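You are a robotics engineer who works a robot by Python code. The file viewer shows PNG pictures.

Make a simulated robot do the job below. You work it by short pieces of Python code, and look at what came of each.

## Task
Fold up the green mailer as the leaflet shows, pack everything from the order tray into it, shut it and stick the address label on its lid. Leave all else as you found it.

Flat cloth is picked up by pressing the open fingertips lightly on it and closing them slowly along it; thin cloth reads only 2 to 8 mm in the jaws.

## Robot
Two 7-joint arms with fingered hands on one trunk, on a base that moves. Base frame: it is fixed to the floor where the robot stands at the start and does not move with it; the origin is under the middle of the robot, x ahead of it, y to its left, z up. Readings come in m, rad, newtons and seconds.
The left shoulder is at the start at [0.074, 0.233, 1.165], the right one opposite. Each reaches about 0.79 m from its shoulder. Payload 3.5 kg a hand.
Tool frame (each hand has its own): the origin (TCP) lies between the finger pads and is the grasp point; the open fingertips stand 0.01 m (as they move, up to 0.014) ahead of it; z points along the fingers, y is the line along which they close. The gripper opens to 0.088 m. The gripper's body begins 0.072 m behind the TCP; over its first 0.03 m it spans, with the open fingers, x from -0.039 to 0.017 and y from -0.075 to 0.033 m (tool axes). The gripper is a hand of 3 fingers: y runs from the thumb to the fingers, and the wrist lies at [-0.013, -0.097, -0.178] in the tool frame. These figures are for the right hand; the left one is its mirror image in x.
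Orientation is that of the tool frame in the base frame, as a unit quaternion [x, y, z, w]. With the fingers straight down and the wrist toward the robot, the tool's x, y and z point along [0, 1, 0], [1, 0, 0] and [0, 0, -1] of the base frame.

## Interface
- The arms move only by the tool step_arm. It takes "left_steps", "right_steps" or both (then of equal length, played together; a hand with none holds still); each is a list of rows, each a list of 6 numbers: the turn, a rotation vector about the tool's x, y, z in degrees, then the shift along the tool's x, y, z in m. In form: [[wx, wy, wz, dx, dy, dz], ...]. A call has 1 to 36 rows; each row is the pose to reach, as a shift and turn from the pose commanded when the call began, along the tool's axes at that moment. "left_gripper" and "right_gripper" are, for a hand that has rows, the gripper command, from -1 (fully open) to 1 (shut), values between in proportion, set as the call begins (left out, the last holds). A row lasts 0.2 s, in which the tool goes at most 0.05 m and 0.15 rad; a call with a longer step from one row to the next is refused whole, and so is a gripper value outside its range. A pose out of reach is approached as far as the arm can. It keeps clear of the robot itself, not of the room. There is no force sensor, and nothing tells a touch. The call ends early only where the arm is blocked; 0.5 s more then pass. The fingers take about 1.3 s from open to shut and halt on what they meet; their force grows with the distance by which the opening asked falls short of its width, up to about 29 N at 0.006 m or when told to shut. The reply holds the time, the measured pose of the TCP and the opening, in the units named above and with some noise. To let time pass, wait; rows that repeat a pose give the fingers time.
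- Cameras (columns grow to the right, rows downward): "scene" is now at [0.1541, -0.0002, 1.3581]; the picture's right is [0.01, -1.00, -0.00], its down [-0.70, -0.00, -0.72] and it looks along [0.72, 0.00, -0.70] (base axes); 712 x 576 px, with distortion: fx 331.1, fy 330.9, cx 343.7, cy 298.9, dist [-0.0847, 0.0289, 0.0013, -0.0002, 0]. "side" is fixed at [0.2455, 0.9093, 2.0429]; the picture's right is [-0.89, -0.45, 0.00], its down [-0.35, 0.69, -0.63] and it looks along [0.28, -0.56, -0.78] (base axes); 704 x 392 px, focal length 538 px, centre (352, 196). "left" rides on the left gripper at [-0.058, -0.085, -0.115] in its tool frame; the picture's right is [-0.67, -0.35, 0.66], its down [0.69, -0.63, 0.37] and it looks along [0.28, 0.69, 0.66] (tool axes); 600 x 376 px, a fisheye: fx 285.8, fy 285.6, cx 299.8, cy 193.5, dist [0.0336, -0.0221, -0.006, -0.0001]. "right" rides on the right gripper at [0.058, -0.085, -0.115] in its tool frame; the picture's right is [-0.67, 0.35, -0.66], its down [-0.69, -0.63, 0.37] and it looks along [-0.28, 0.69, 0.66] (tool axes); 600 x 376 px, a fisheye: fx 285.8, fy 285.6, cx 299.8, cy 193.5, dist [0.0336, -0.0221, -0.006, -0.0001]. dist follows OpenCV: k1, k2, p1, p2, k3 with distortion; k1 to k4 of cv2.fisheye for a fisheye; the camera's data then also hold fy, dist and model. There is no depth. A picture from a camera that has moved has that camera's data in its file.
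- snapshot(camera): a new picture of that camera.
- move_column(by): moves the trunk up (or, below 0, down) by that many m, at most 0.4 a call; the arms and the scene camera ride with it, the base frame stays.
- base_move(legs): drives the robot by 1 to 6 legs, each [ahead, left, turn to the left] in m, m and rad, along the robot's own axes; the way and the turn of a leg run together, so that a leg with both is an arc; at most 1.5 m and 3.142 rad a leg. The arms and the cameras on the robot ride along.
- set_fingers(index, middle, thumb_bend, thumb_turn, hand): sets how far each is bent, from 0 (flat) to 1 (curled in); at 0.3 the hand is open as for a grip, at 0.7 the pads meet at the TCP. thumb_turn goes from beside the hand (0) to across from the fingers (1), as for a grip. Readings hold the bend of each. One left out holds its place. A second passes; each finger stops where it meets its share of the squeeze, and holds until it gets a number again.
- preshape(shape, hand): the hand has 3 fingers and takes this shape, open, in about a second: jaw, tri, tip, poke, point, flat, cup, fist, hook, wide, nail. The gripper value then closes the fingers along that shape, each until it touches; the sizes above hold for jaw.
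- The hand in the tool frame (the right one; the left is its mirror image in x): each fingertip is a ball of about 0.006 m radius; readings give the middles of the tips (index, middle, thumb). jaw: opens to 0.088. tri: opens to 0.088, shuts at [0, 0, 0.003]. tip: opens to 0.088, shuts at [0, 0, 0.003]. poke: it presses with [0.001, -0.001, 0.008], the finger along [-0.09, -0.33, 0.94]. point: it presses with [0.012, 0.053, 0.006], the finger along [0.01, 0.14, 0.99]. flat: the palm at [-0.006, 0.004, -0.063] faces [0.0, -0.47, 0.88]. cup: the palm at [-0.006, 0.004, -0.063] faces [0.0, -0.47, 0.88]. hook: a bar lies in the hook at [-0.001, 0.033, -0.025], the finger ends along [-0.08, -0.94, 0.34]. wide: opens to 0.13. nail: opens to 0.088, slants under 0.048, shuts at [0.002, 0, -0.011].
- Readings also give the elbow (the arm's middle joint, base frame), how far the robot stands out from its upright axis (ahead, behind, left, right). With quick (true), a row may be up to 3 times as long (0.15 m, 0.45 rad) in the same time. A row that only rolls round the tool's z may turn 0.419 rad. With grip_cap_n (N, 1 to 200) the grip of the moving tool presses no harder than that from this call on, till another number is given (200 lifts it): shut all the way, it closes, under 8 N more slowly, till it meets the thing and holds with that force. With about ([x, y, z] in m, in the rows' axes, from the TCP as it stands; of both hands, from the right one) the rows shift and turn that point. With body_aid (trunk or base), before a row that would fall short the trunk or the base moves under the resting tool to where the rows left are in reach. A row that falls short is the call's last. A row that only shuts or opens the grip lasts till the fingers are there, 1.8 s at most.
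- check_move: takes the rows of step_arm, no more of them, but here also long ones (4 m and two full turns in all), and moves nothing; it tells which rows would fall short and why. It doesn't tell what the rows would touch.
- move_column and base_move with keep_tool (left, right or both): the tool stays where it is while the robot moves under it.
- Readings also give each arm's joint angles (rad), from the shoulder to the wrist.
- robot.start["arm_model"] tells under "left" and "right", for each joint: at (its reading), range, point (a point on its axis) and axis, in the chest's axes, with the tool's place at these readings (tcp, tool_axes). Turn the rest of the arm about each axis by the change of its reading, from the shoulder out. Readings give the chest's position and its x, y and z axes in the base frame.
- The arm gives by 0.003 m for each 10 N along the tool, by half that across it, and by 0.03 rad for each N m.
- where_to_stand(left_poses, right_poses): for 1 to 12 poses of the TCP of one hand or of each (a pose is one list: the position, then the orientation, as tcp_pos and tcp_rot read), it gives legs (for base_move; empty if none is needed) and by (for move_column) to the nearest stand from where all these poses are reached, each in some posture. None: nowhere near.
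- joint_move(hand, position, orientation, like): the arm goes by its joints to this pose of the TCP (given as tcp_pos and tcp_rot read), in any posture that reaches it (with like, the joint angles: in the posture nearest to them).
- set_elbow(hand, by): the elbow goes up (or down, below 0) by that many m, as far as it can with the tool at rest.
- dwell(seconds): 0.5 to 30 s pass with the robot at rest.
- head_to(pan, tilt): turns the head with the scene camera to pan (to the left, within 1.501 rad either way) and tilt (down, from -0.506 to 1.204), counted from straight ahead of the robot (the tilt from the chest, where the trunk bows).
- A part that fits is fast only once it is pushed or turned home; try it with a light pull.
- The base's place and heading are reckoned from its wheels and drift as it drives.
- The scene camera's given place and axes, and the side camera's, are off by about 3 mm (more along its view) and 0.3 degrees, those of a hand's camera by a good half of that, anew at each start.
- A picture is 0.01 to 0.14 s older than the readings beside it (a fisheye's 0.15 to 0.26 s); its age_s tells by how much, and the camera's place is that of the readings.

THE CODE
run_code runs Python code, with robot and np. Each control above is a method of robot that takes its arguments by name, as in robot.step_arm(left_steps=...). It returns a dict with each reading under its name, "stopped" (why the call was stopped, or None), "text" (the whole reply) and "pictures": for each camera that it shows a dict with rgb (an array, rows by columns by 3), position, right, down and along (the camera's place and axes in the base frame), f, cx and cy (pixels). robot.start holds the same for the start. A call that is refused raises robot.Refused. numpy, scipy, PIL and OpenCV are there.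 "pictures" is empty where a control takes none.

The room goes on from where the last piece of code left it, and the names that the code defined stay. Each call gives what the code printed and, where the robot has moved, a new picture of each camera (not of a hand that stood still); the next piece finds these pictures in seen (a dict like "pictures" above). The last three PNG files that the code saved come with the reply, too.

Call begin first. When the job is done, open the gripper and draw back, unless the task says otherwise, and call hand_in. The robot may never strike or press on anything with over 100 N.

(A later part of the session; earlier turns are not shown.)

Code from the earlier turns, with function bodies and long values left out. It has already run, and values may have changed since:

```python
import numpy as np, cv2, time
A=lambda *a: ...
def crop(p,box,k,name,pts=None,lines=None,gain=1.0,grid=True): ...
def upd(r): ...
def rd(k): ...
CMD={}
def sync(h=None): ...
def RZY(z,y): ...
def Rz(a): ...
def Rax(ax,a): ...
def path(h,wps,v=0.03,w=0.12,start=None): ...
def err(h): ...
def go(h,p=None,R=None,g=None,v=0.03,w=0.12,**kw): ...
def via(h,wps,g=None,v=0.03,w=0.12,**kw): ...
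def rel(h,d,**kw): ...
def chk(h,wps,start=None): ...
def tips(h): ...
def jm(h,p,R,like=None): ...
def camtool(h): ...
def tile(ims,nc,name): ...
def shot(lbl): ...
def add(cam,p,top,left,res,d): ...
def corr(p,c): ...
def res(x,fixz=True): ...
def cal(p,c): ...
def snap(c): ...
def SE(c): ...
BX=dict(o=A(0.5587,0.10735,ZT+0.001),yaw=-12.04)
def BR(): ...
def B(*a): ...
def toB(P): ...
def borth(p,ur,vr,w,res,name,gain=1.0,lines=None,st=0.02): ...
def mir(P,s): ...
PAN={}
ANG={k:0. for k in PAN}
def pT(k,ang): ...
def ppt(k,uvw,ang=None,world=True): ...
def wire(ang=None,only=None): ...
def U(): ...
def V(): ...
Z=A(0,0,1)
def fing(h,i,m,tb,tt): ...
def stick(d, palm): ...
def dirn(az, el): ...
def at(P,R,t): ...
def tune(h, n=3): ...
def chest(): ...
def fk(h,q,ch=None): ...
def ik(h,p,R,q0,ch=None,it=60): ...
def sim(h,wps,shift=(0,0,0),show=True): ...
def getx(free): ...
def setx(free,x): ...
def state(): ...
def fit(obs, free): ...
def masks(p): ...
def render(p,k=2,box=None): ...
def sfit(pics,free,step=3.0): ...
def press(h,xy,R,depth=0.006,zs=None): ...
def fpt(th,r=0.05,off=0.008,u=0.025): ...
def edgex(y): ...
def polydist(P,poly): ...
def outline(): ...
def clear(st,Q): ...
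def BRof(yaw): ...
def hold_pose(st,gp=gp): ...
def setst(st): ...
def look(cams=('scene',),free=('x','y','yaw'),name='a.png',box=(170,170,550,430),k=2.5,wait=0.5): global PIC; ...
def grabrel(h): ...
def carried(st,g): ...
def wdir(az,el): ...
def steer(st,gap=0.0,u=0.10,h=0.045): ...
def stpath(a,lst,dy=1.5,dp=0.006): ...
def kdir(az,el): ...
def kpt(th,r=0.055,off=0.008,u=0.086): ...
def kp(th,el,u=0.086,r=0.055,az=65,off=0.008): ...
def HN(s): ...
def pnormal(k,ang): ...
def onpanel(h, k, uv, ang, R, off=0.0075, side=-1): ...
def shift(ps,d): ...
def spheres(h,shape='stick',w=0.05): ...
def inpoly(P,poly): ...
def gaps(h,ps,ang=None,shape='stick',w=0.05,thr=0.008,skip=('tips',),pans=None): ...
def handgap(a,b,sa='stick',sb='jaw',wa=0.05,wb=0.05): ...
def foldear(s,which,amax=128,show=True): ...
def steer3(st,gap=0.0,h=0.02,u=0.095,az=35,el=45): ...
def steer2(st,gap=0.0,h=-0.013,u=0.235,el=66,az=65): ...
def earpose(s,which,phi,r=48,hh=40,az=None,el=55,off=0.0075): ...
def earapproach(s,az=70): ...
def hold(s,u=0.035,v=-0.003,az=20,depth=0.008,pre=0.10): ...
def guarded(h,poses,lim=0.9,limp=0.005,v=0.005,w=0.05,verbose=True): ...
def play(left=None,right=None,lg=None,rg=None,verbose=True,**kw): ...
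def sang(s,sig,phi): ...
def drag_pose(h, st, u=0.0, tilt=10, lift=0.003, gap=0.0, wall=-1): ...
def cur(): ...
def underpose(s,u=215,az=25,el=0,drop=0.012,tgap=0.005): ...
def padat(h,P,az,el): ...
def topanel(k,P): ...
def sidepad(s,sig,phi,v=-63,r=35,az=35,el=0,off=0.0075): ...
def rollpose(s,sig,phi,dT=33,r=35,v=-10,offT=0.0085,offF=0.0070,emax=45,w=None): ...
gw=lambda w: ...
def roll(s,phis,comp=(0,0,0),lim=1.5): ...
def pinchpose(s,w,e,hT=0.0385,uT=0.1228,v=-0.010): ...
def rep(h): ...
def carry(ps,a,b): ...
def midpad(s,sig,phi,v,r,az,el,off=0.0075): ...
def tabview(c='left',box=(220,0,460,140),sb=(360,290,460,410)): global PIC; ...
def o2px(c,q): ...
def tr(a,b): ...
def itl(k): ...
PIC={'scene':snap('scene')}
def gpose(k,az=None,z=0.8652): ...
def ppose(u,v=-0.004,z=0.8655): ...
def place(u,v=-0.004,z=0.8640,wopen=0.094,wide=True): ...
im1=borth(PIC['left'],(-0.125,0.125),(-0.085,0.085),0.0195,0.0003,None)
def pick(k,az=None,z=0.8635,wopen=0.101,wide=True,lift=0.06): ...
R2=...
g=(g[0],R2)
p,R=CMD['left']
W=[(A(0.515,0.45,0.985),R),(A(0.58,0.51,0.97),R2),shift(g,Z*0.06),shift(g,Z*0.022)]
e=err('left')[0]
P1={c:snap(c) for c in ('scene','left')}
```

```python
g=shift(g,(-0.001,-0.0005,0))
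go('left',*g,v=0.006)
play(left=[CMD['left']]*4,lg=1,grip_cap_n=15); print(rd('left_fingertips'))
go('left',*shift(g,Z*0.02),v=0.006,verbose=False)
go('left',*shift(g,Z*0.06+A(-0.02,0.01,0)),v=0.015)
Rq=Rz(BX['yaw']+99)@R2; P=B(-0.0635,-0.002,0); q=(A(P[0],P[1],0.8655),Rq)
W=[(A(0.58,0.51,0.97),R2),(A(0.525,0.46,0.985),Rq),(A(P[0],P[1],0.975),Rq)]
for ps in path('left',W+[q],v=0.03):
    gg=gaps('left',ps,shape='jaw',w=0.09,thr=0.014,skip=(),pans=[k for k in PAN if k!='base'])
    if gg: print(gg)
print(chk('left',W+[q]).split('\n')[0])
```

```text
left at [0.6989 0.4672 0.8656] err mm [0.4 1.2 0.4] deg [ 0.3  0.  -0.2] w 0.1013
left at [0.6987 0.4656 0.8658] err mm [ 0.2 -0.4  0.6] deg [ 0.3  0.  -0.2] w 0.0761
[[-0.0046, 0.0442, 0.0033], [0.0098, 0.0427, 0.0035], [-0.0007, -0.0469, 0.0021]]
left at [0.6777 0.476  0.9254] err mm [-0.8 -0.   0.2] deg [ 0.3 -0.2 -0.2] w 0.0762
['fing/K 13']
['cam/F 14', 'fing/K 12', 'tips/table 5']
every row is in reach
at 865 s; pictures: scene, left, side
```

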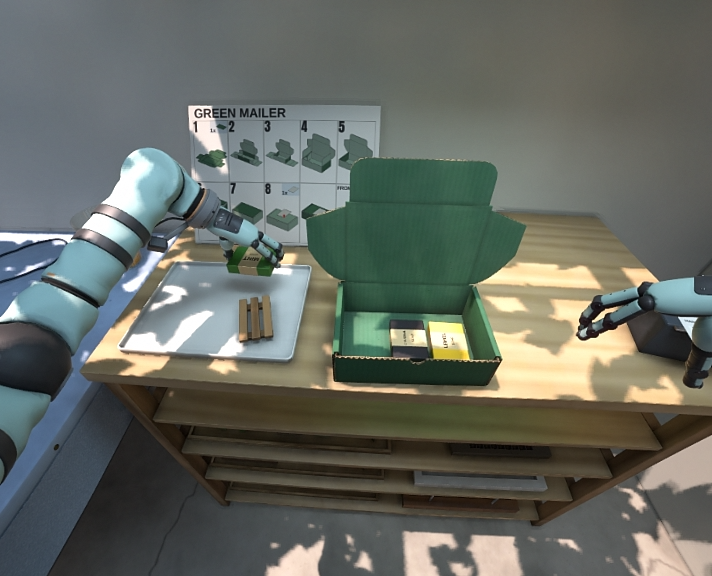

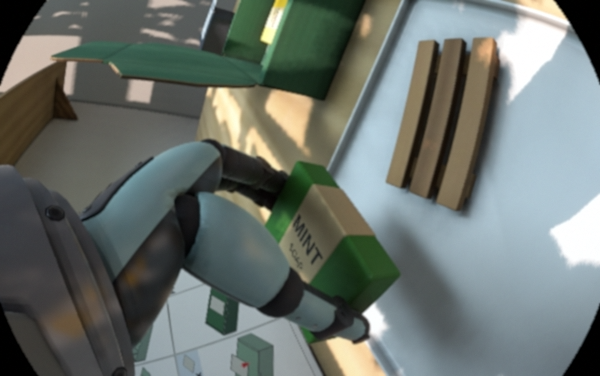

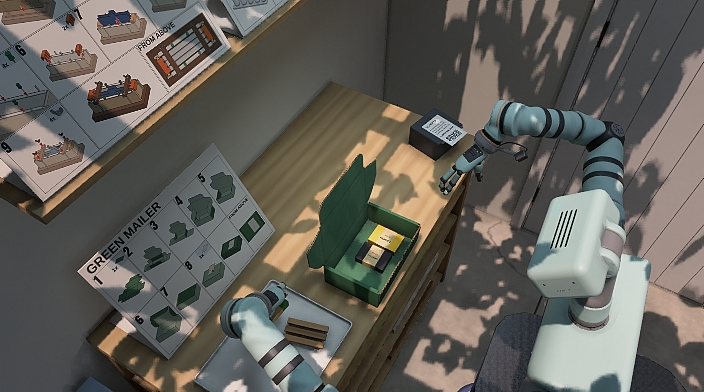

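```python
P=B(-0.0595,-0.002,0); q=(A(P[0],P[1],0.8655),Rq)
W=[(A(0.58,0.51,0.97),R2),(A(0.525,0.46,0.985),Rq),(A(P[0],P[1],0.975),Rq)]
if via('left',W,v=0.03,w=0.12):
    go('left',*shift(q,Z*0.025),v=0.015,verbose=False); e=err('left')[0]; e[2]=0
    go('left',*shift(q,-e*0.7),v=0.005)
    play(left=[CMD['left']]*3,lg=1-2*0.092/0.13)
    go('left',*shift(q,Z*0.03),v=0.008,verbose=False)
    go('left',A(P[0]-0.005,P[1],0.975),v=0.02)
look(cams=('scene','left'),free=('x','y','yaw'),box=(300,230,530,400),k=4)
im1=borth(PIC['left'],(-0.125,0.125),(-0.085,0.085),0.0195,0.0003,None)
go('left',A(0.52,0.44,0.985),RZY(-Z,wdir(-30,0)),verbose=False)
upd(robot.preshape(shape='jaw',hand='left'))
g=gpose('dish',az=12-90,z=0.8648)
via('left',[shift(g,Z*0.08),shift(g,Z*0.022)],g=gw(0.072),v=0.025,w=0.13)
upd(robot.dwell(seconds=0.5)); P1={c:snap(c) for c in ('scene','left')}
tile([crop(P1['scene'],(170,220,370,370),4.7,None,pts=tips('left'),lines=itl('dish')),crop(P1['left'],(150,76,450,376),3,None,pts=tips('left'),lines=itl('dish')),im1],2,'b.png')
```

```text
left at [0.542  0.2695 0.9738] err mm [ 1.7  0.9 -1.2] deg [-0.1 -0.1 -0.1] w 0.0777
left at [0.5397 0.2676 0.8662] err mm [ 0.7 -1.1  0.7] deg [-0.1  0.1 -0.3] w 0.0777
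left at [0.5395 0.2676 0.8665] err mm [ 0.5 -1.1  1. ] deg [ 0.1 -0.1 -0.3] w 0.0908
left at [0.5365 0.2685 0.9762] err mm [ 1.2 -0.1  1.2] deg [-0.1 -0.1 -0.3] w 0.0909
o [0.5405 0.2101 0.851 ] yaw -2.8 F=86 K=88 eFr=90 eKr=90 Sr=90 Rr=90 Ir=90 eFl=90 eKl=90 Sl=90 Rl=90 Il=90
left at [0.5906 0.4681 0.8866] err mm [ 1.6 -0.9 -0.2] deg [ 0.3  0.1 -0.3] w 0.0713
at 884 s; pictures: scene, left, side, a.png, b.png
```

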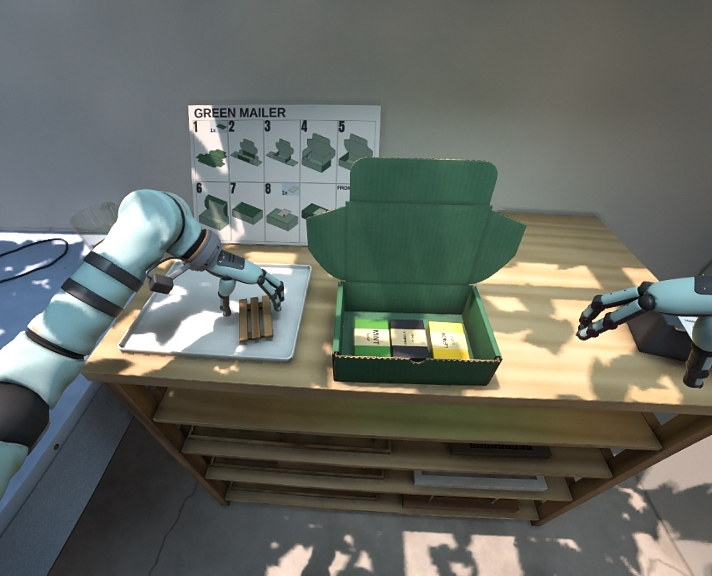

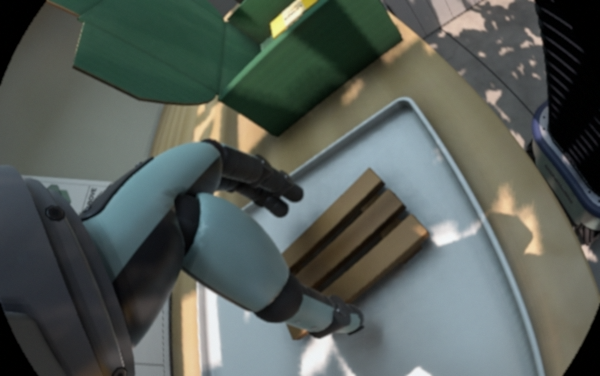

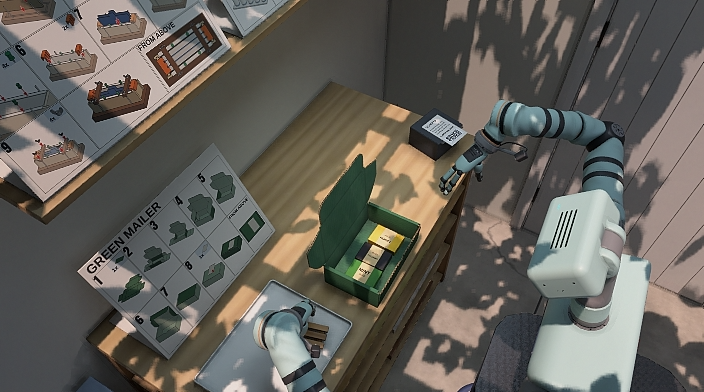

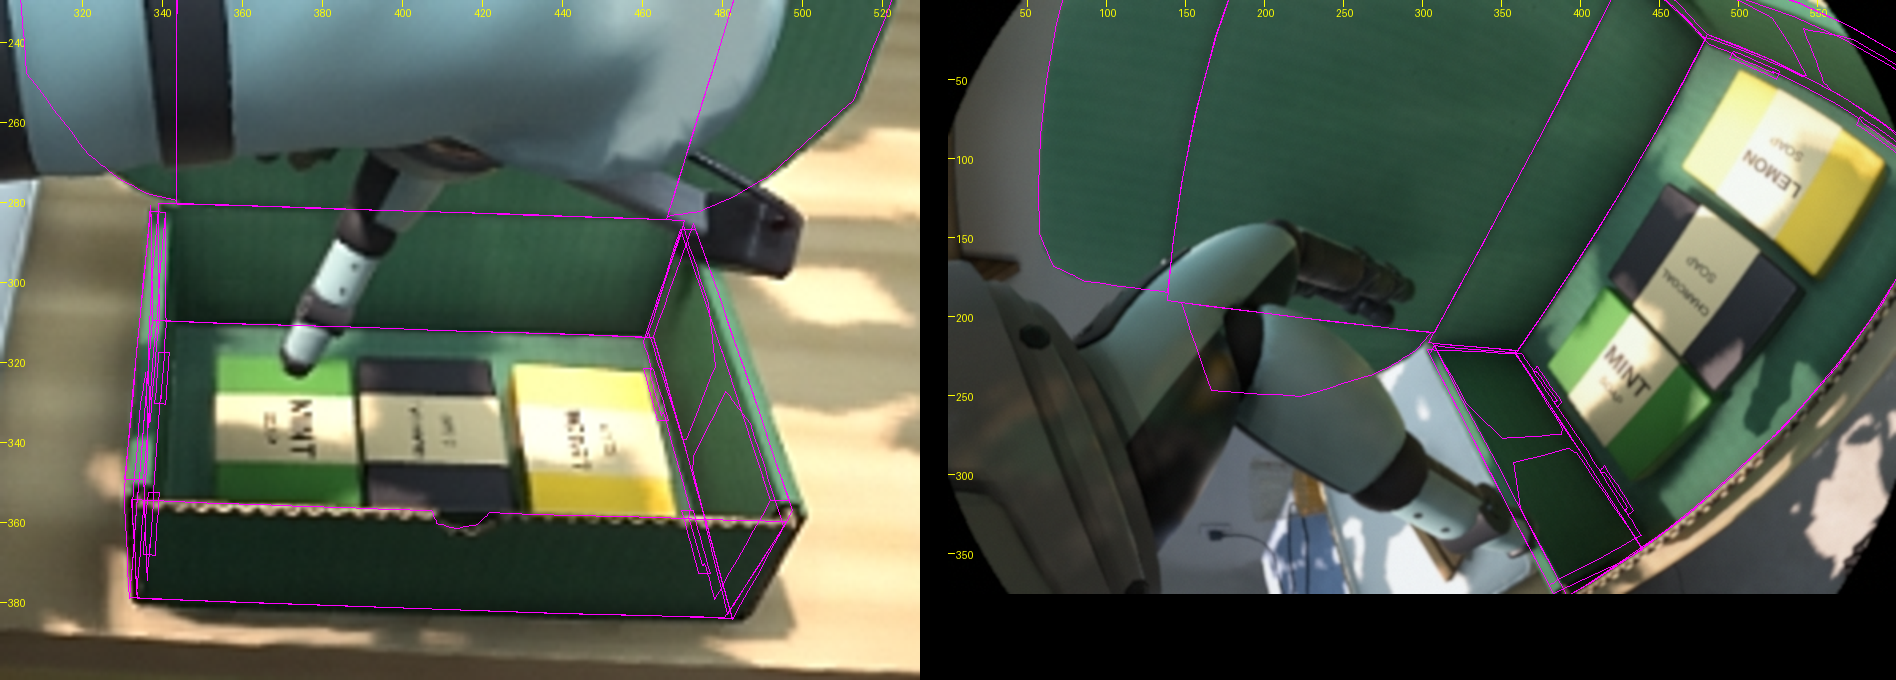

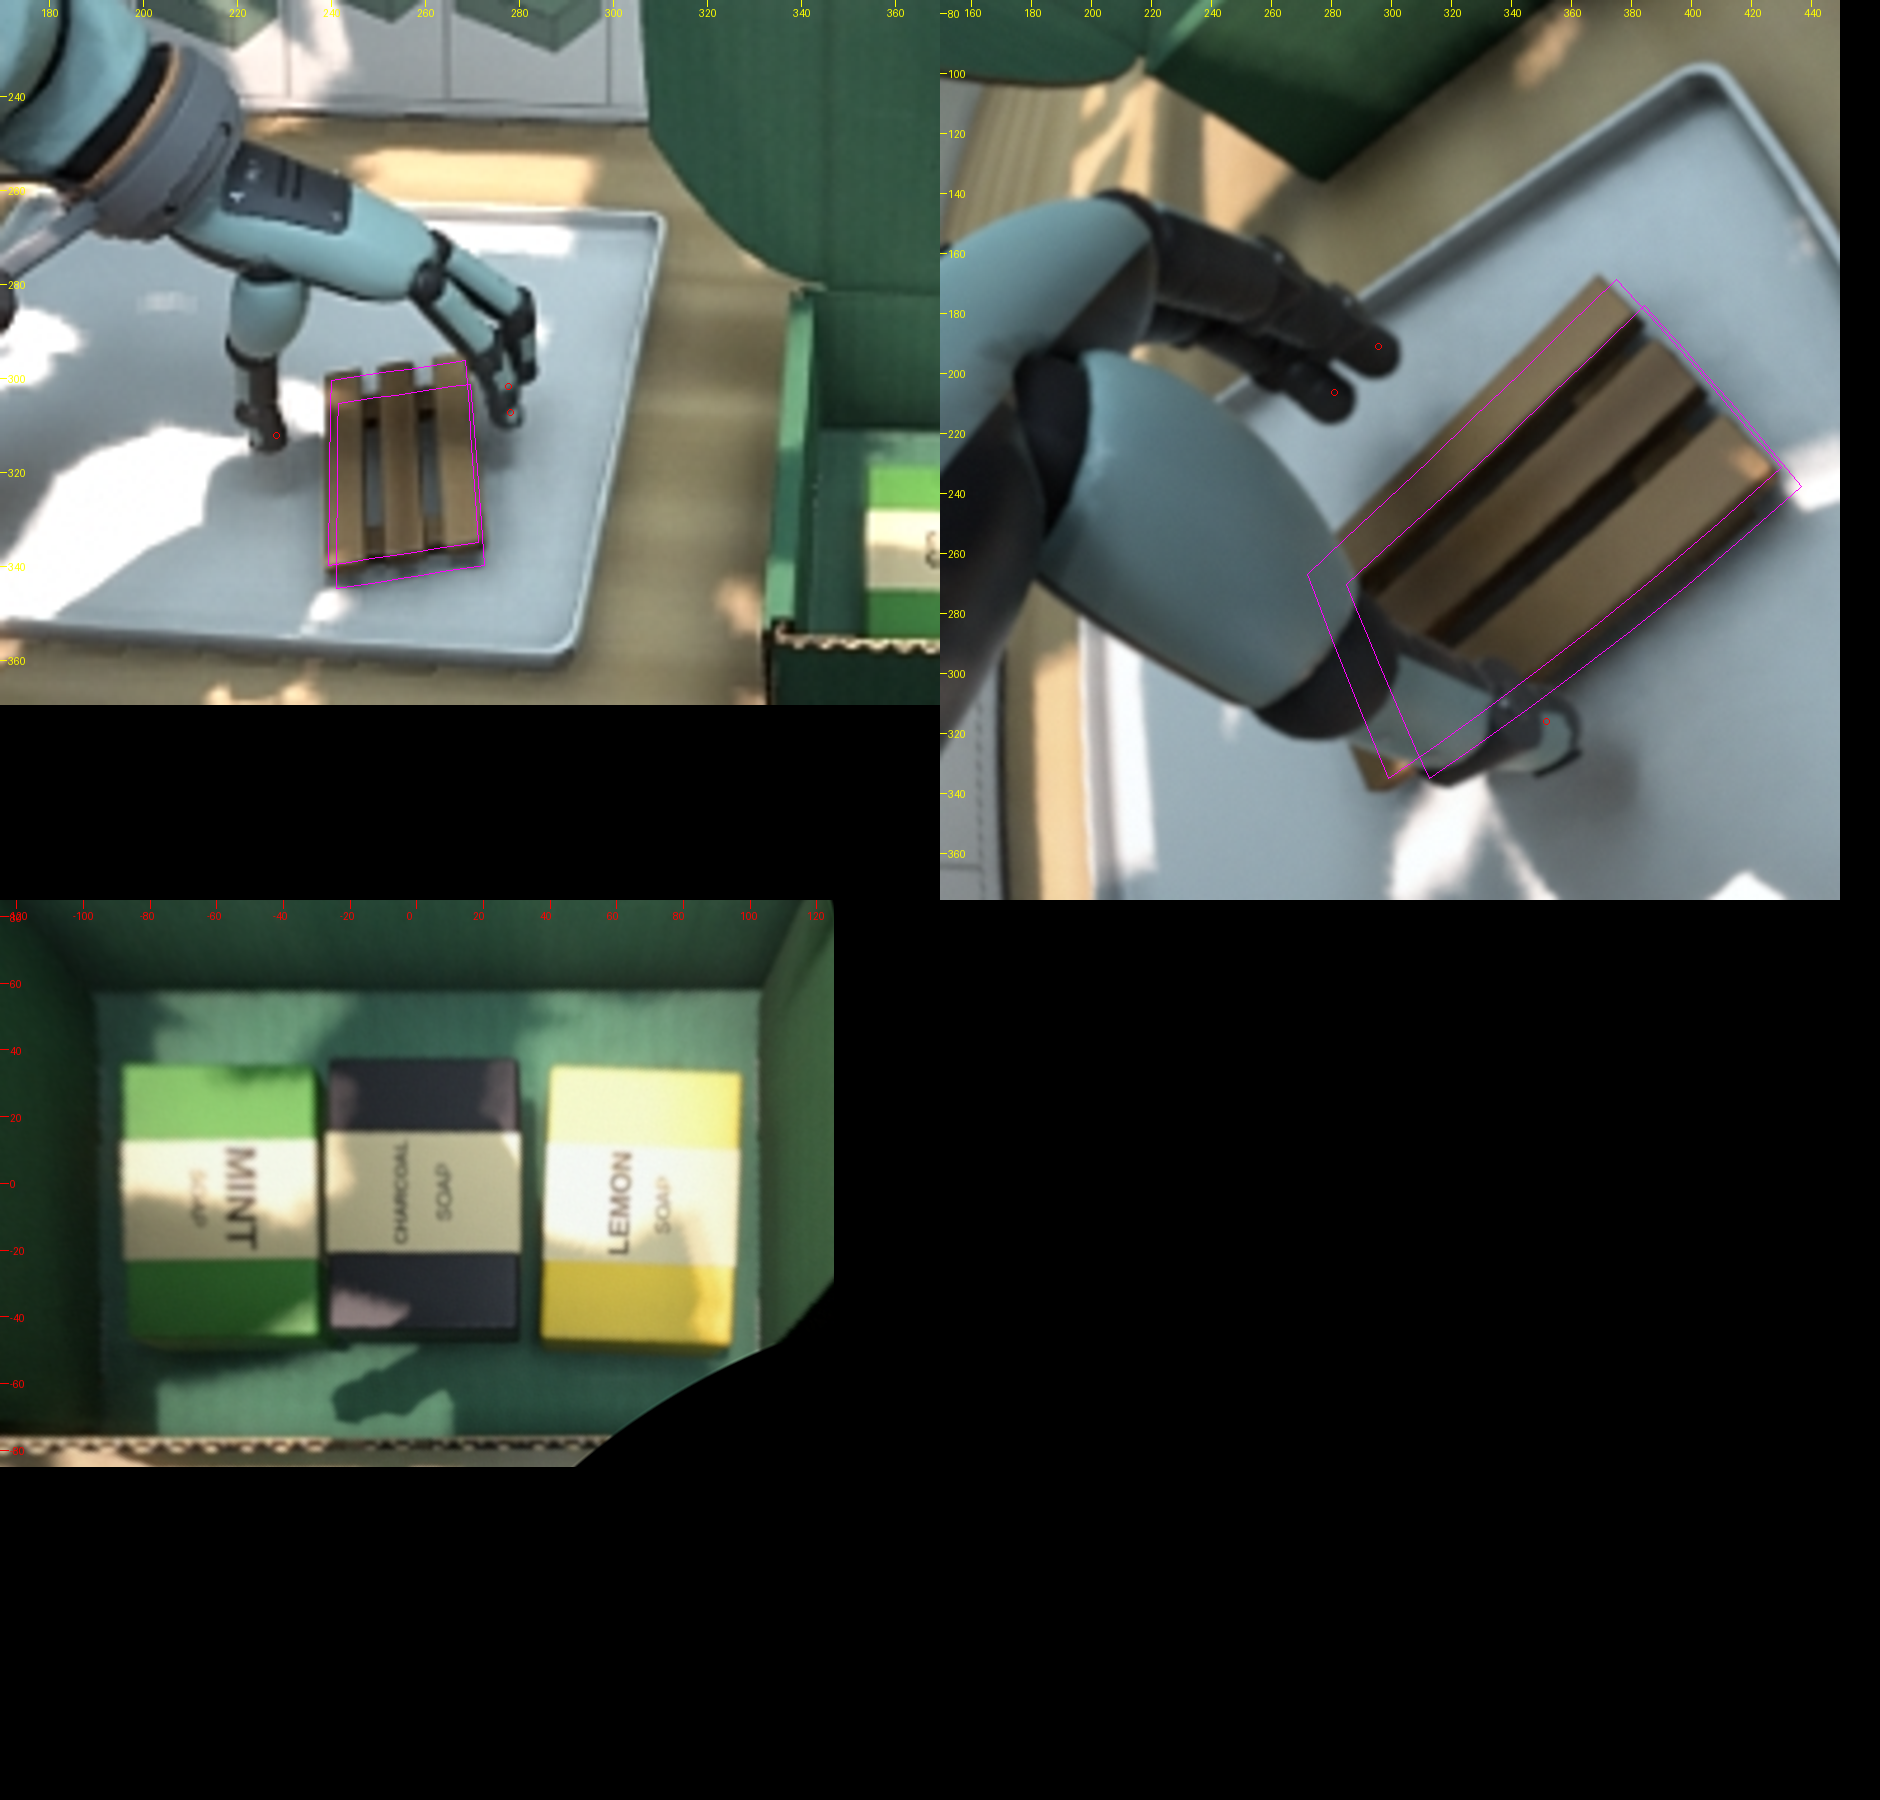

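```python
g=gpose('dish',az=12-90,z=0.8655)
go('left',*g,v=0.006)
play(left=[CMD['left']]*4,lg=1,grip_cap_n=12); print(rd('left_fingertips'),tips('left')[:,2])
go('left',*shift(g,Z*0.015),v=0.005,verbose=False)
go('left',*shift(g,Z*0.05),v=0.012)
upd(robot.dwell(seconds=0.5)); P1={c:snap(c) for c in ('scene','left')}
tile([crop(P1['scene'],(170,220,370,370),4.7,None,pts=tips('left')),crop(P1['left'],(150,76,450,376),3,None,pts=tips('left'))],2,'b.png')
```

```text
left at [0.5904 0.4699 0.8642] err mm [ 1.4  0.9 -1.3] deg [ 0.3  0.1 -0.3] w 0.0713
left at [0.5905 0.4698 0.8646] err mm [ 1.5  0.8 -0.9] deg [ 0.3  0.1 -0.3] w 0.0502
[[-0.0055, 0.0316, 0.0032], [0.0104, 0.0315, 0.0027], [0.0002, -0.031, 0.0016]] [0.8612 0.8617 0.8632]
left at [0.59   0.4692 0.915 ] err mm [ 1.   0.2 -0.5] deg [ 0.3  0.1 -0.3] w 0.0502
at 890 s; pictures: scene, left, side, b.png
```

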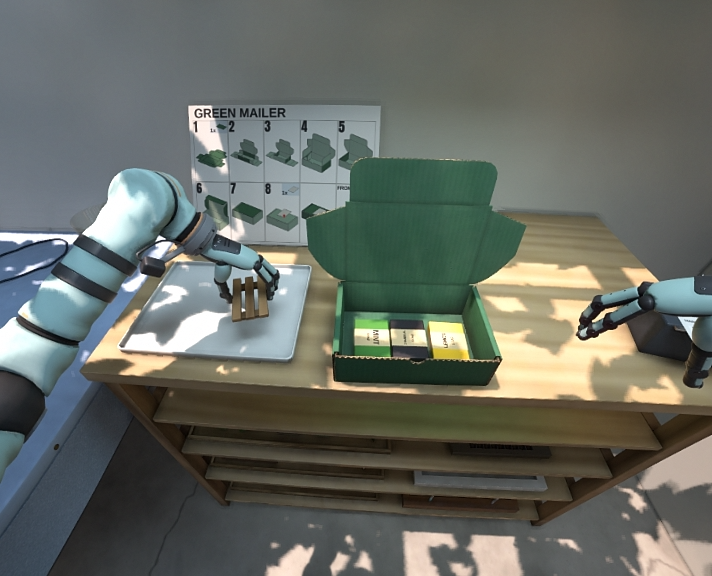

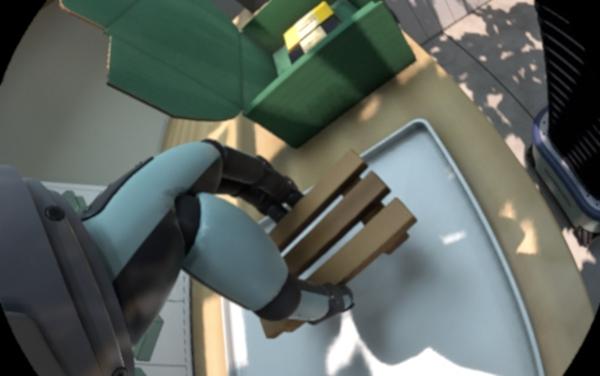

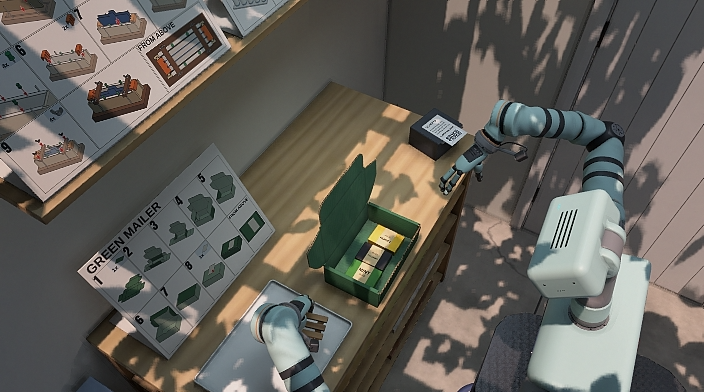

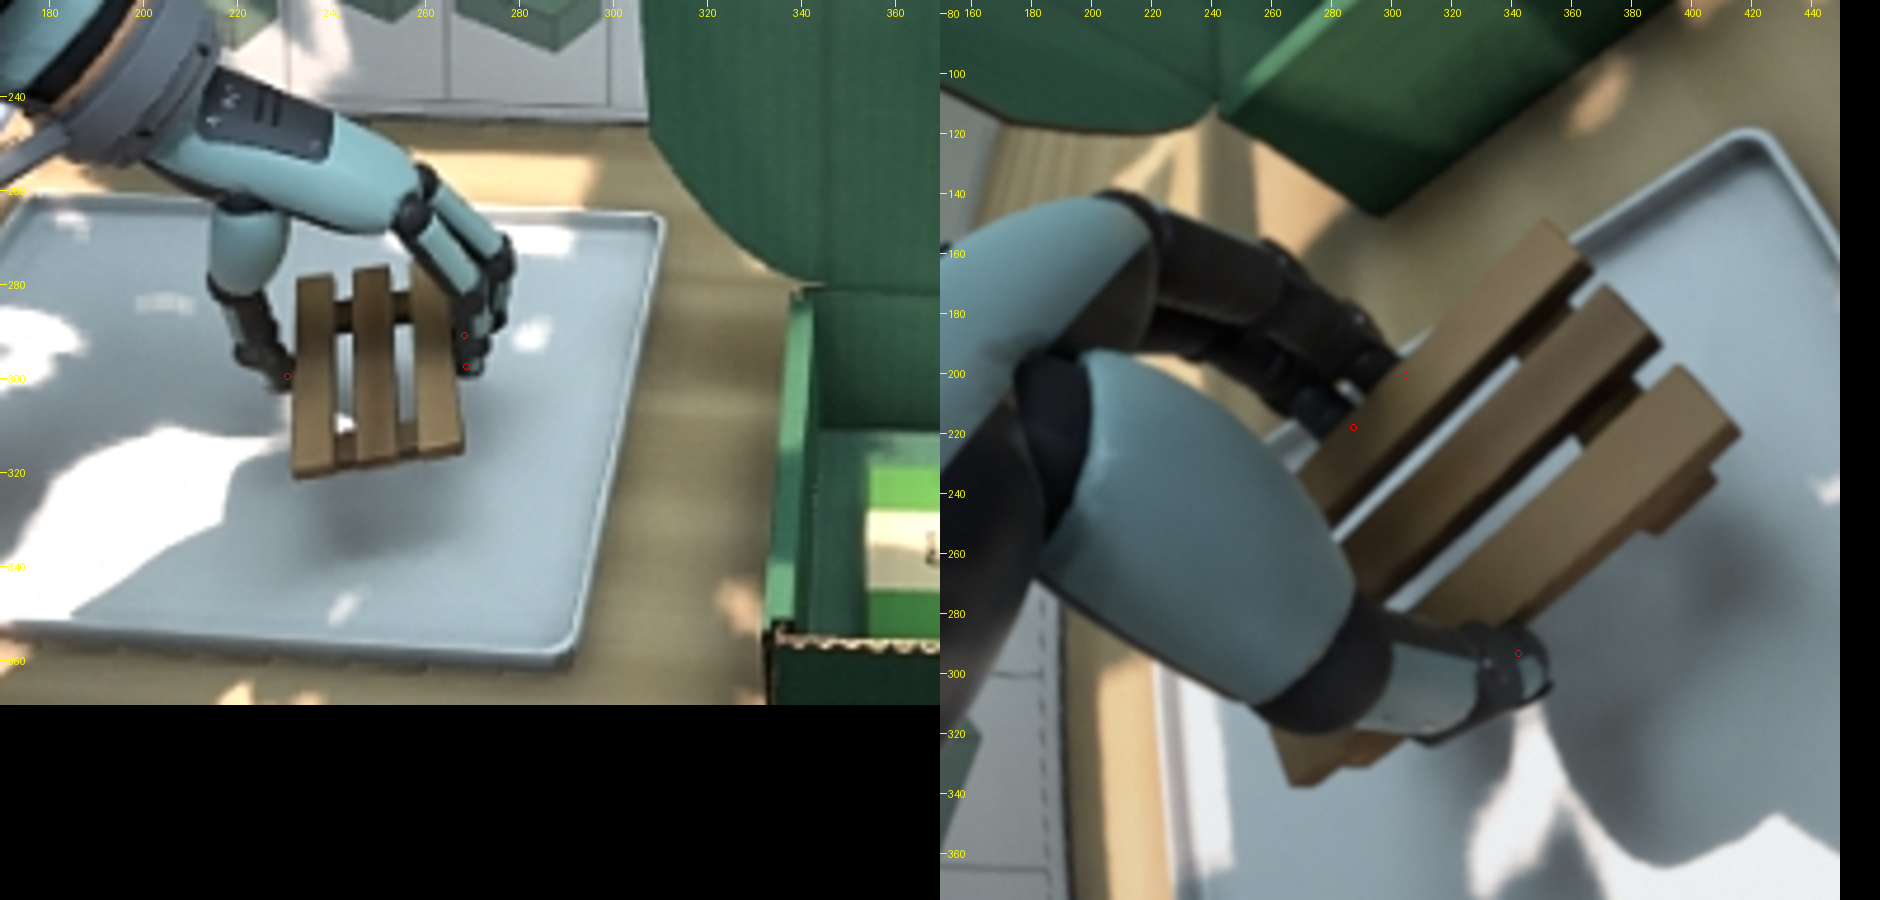

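```python
place(-0.028,v=-0.003,z=0.8838,wopen=0.068,wide=False)
go('left',A(0.47,0.40,1.02),RZY(-Z,wdir(-40,0)),grip_cap_n=200)
look(cams=('scene','left','side'),free=('x','y','yaw'),box=(300,230,530,400),k=4)
```

```text
every row is in reach
left at [0.5401 0.2413 0.9743] err mm [ 1.2  3.1 -0.7] deg [ 0.2  0.2 -0.1] w 0.0501
left at [0.5382 0.2384 0.8842] err mm [0.6 0.  0.4] deg [ 0.2 -0.  -0.2] w 0.0508
left at [0.5394 0.2392 0.8824] err mm [ 1.8  0.8 -1.4] deg [ 0.2  0.2 -0.2] w 0.07
left at [0.5353 0.2364 0.9756] err mm [ 1.4 -1.8  0.6] deg [ 0.2  0.2 -0.1] w 0.0699
left at [0.4707 0.4004 1.0205] err mm [0.7 0.4 0.5] deg [ 0.   0.  -0.4] w 0.0699
o [0.5412 0.2095 0.851 ] yaw -2.3 F=86 K=88 eFr=90 eKr=90 Sr=90 Rr=90 Ir=90 eFl=90 eKl=90 Sl=90 Rl=90 Il=90
at 904 s; pictures: scene, left, side, a.png
```

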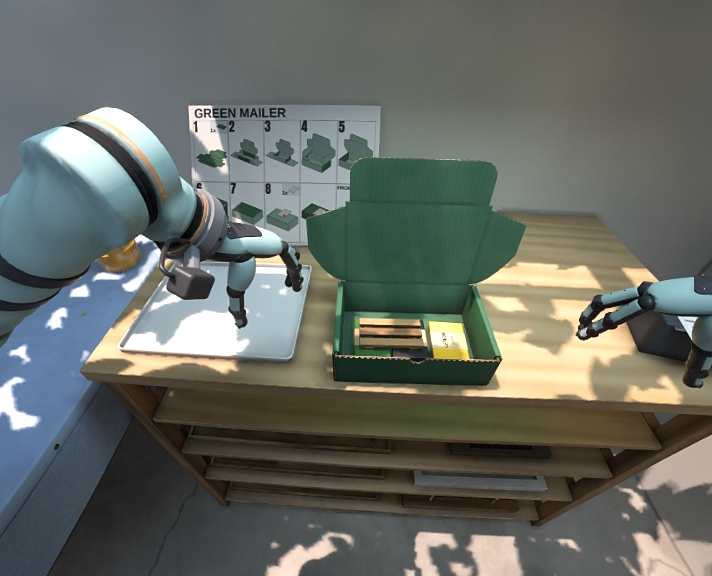

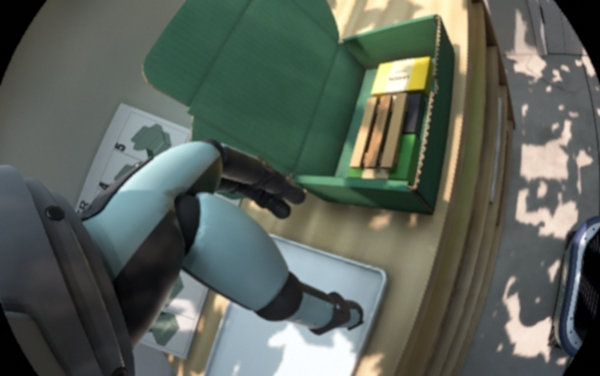

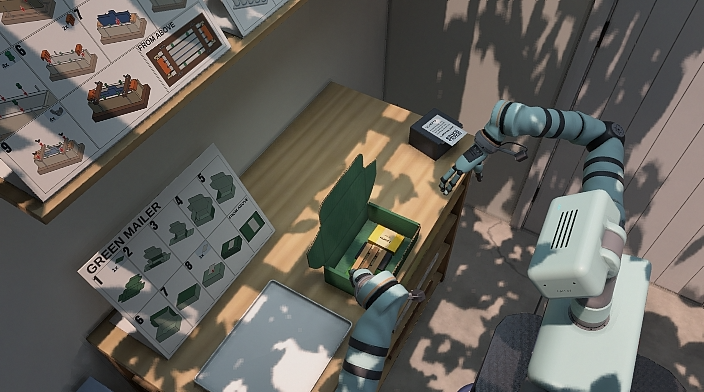

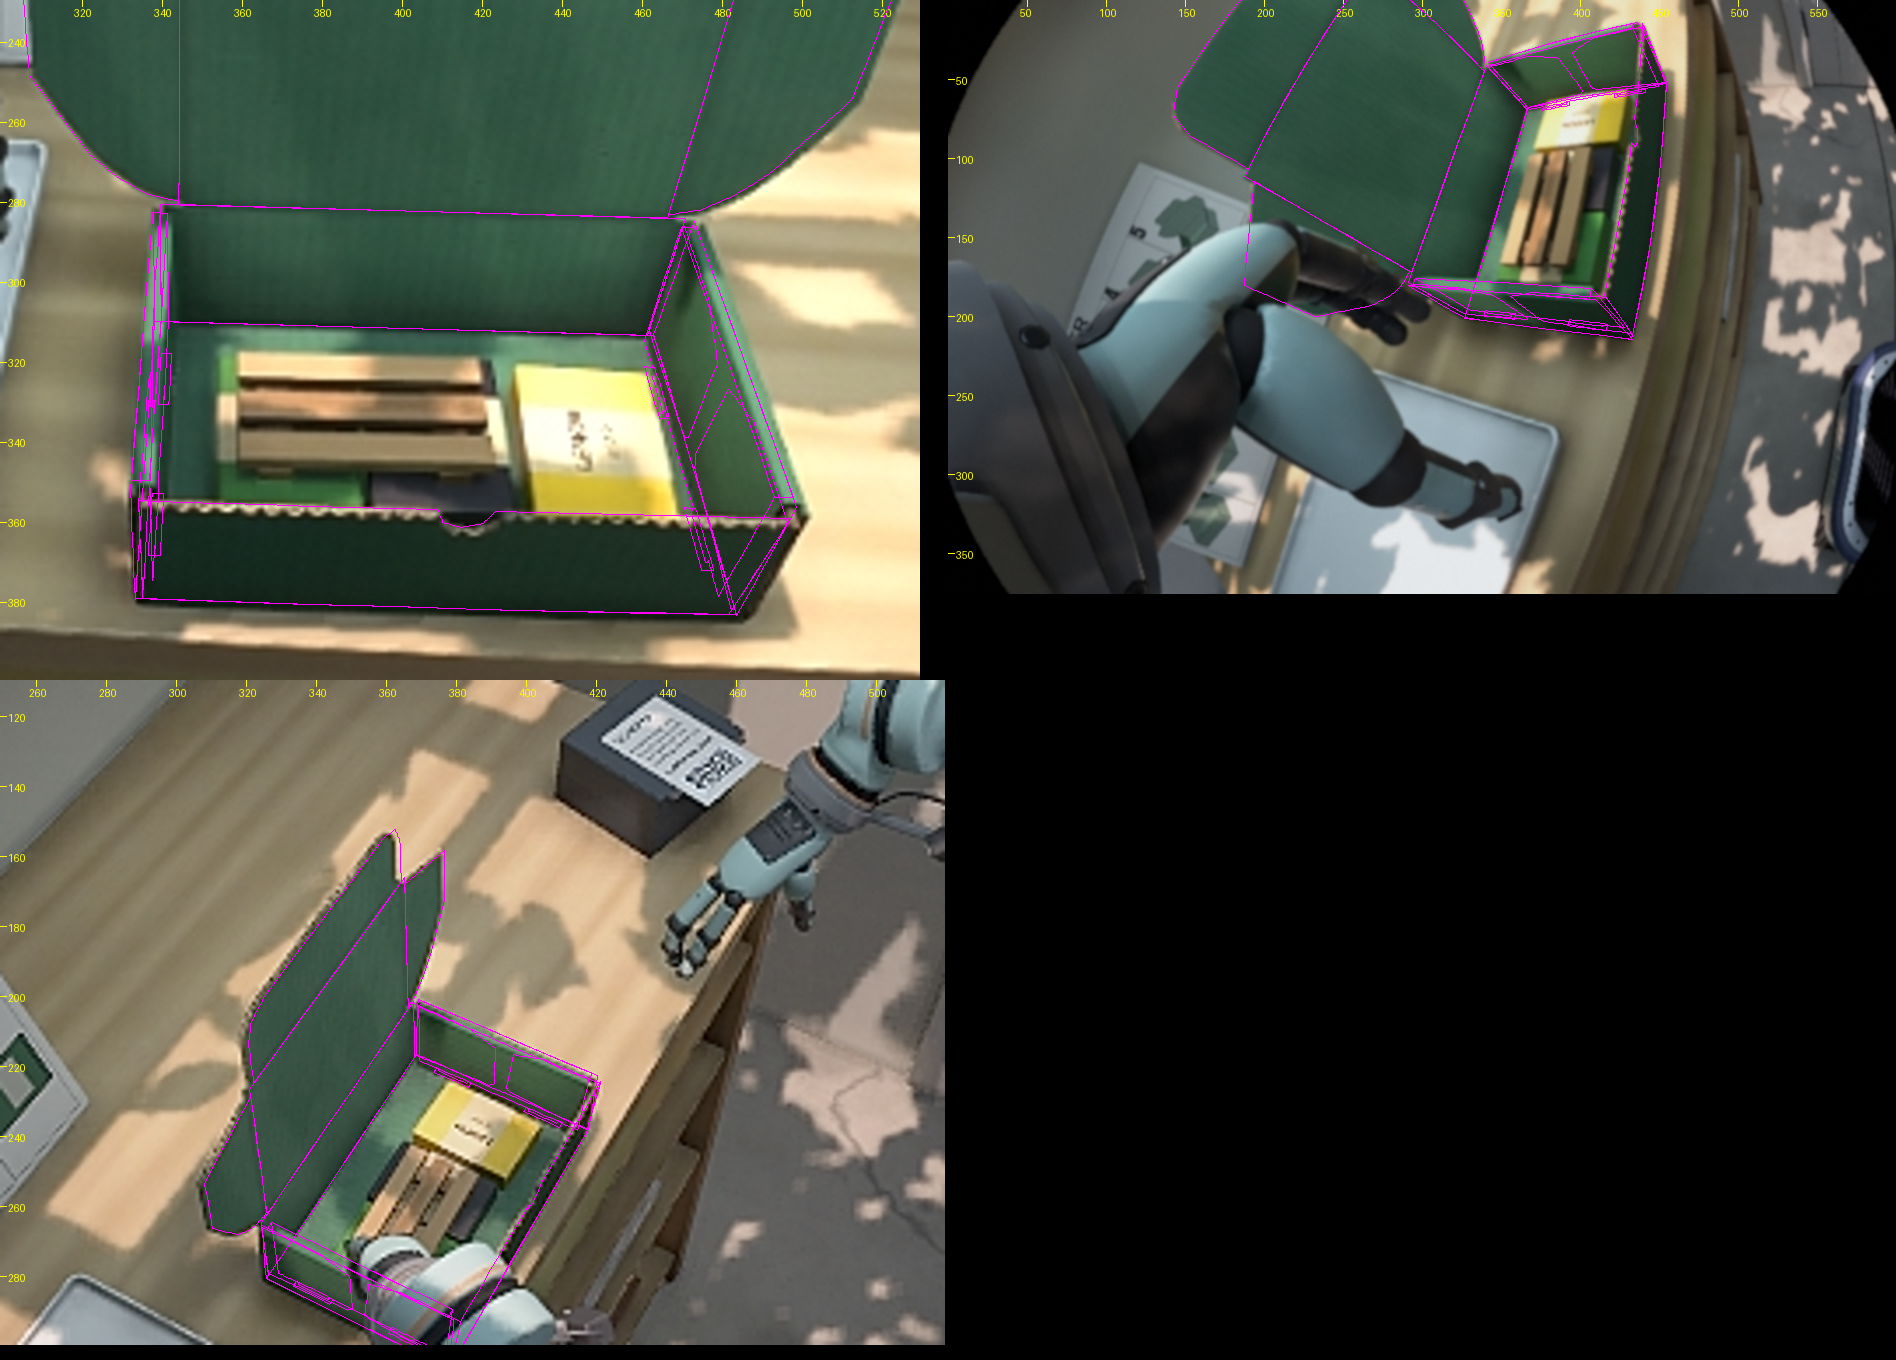

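```python
r=upd(robot.base_move(legs=[[-0.01,-0.104,0]])); sync(); print(rd('robot x, y, heading'),rd('trunk travel left (down, up)'))
upd(robot.head_to(pan=0.0,tilt=0.5))
look(cams=('scene','left','right'),free=('x','y','yaw','K'),box=(170,140,550,420))
def tpinch(tau,al=0,r=50,u=20,th=None):
    a={'lid':al,'T':tau}; P=ppt('T',(u,289+r),a)
    th=15+tau*70/105 if th is None else th      # hand angle from straight down
    t=np.radians(th+al-(90-ANG['K'])); z=-Z*np.cos(t)+V()*np.sin(t); y=V()*np.cos(t)+Z*np.sin(t)
    return (P-z*0.003,RZY(z,y))
def wpinch(s,be,al=0,d=47,sl=92,lag=None,pit=35):
    k='Wr' if s>0 else 'Wl'; a={'lid':al,k:be}; P=ppt(k,(s*(105+d),144+sl),a)
    lag=-8+be*28/90 if lag is None else lag
    Rl=BR()@pT('lid',{**ANG,**a})[0]; eu,es,en=Rl[:,0]*s,Rl[:,1],Rl[:,2]     # outward, along lid, inner normal
    b=np.radians(be-lag); er=eu*np.cos(b)+en*np.sin(b); no=eu*np.sin(b)-en*np.cos(b)
    p=np.radians(pit); z=-er*np.cos(p)-es*np.sin(p)
    return (P-z*0.003,RZY(z,no))
W=[shift(tpinch(0),Z*0.04-V()*0.01)]+[tpinch(t) for t in (0,35,70,105)]
print(chk('right',W).split('\n')[0]); sim('right',W)
for s in (1,-1):
    h=HN(s); W=[wpinch(s,0,d=90),wpinch(s,0),wpinch(s,45),wpinch(s,92),wpinch(s,92,25),wpinch(s,92,45)]
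    print(chk(h,W).split('\n')[0]); sim(h,W)
for be,al in ((0,0),(45,0),(92,0),(92,25),(92,45),(92,55)):
    a={'lid':al,'Wr':be,'Wl':be,'T':70}
    print(be,al,gaps('right',wpinch(1,be,al),a,'jaw',0.002,0.02,pans=[k for k in PAN if k!='Wr']),handgap(wpinch(1,be,al),wpinch(-1,be,al),'jaw','jaw',0.002,0.002))
```

```text
[-0.018, 0.2095, 0.002] [-0.17, 0.285]
o [0.5411 0.2112 0.851 ] yaw -2.5 F=86 K=87 eFr=90 eKr=90 Sr=90 Rr=90 Ir=90 eFl=90 eKl=90 Sl=90 Rl=90 Il=90
every row is in reach
 q [-0.78  2.57  1.49  1.39  1.84 -1.46  1.67] miss 0.239 margin 0.00 elbow [ 0.24 -0.18  1.26]
 q [-0.81  2.57  1.43  1.44  1.76 -1.38  1.71] miss 0.242 margin 0.00 elbow [ 0.24 -0.19  1.25]
 q [-0.82  2.57  1.39  1.82  1.24 -1.53  2.26] miss 0.222 margin 0.00 elbow [ 0.24 -0.19  1.25]
 q [-0.96  2.57  1.31  2.07  0.94 -2.09  2.81] miss 0.239 margin 0.00 elbow [ 0.26 -0.2   1.23]
 q [-1.15  2.57  1.55  2.11  0.49 -2.69  2.93] miss 0.342 margin 0.00 elbow [ 0.27 -0.2   1.2 ]
every row is in reach
 q [ 1.1   1.24 -0.64  1.7   1.71 -0.84  1.4 ] miss 0.000 margin 0.82 elbow [ 0.25 -0.27  1.05]
 q [ 1.17  1.17 -0.69  1.73  1.56 -0.86  1.57] miss 0.000 margin 0.78 elbow [ 0.28 -0.25  1.05]
 q [ 1.23  1.1  -0.78  2.11  1.06 -1.57  2.78] miss 0.000 margin 0.23 elbow [ 0.29 -0.23  1.05]
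 q [ 1.01  0.03 -0.3   1.97  0.44 -2.58  2.8 ] miss 0.000 margin 0.20 elbow [0.3  0.02 0.89]
 q [ 0.7   0.17 -0.6   2.13 -0.23 -2.    2.79] miss 0.000 margin 0.21 elbow [ 0.23 -0.04  0.83]
 q [ 0.44  0.13 -0.65  2.01 -0.94 -1.47  2.98] miss 0.000 margin 0.02 elbow [ 0.15 -0.04  0.79]
every row is in reach
 q [ 0.98  0.78 -0.1   1.54  1.65 -1.4   1.29] miss 0.000 margin 0.97 elbow [0.29 0.62 0.96]
 q [ 1.01  0.73 -0.17  1.59  1.55 -1.38  1.39] miss 0.000 margin 0.92 elbow [0.3  0.6  0.96]
 q [ 0.98  0.74 -0.33  2.03  1.04 -1.74  2.36] miss 0.000 margin 0.48 elbow [0.3  0.6  0.95]
 q [ 1.03  0.12 -0.33  1.97  0.56 -2.53  2.81] miss 0.000 margin 0.19 elbow [0.31 0.43 0.89]
 q [ 0.71  0.24 -0.59  2.15 -0.14 -1.93  2.78] miss 0.000 margin 0.22 elbow [0.24 0.48 0.83]
 q [ 0.45  0.2  -0.64  2.03 -0.87 -1.4   2.97] miss 0.000 margin 0.03 elbow [0.16 0.48 0.8 ]
0 0 [] tips/tips 288
45 0 [] cam/cam 215
92 0 [] wrist/wrist 18
92 25 [] wrist/wrist 18
92 45 ['palm/F 17', 'palm/eFr 18', 'palm/Sr 19'] wrist/wrist 18
92 55 ['thumb/F -8', 'thumb/eFr 3', 'thumb/Sr 7', 'thumb/Rr 2', 'thumb/Ir 2'] wrist/wrist 18
at 907 s; pictures: scene, right, left, side, a.png
```

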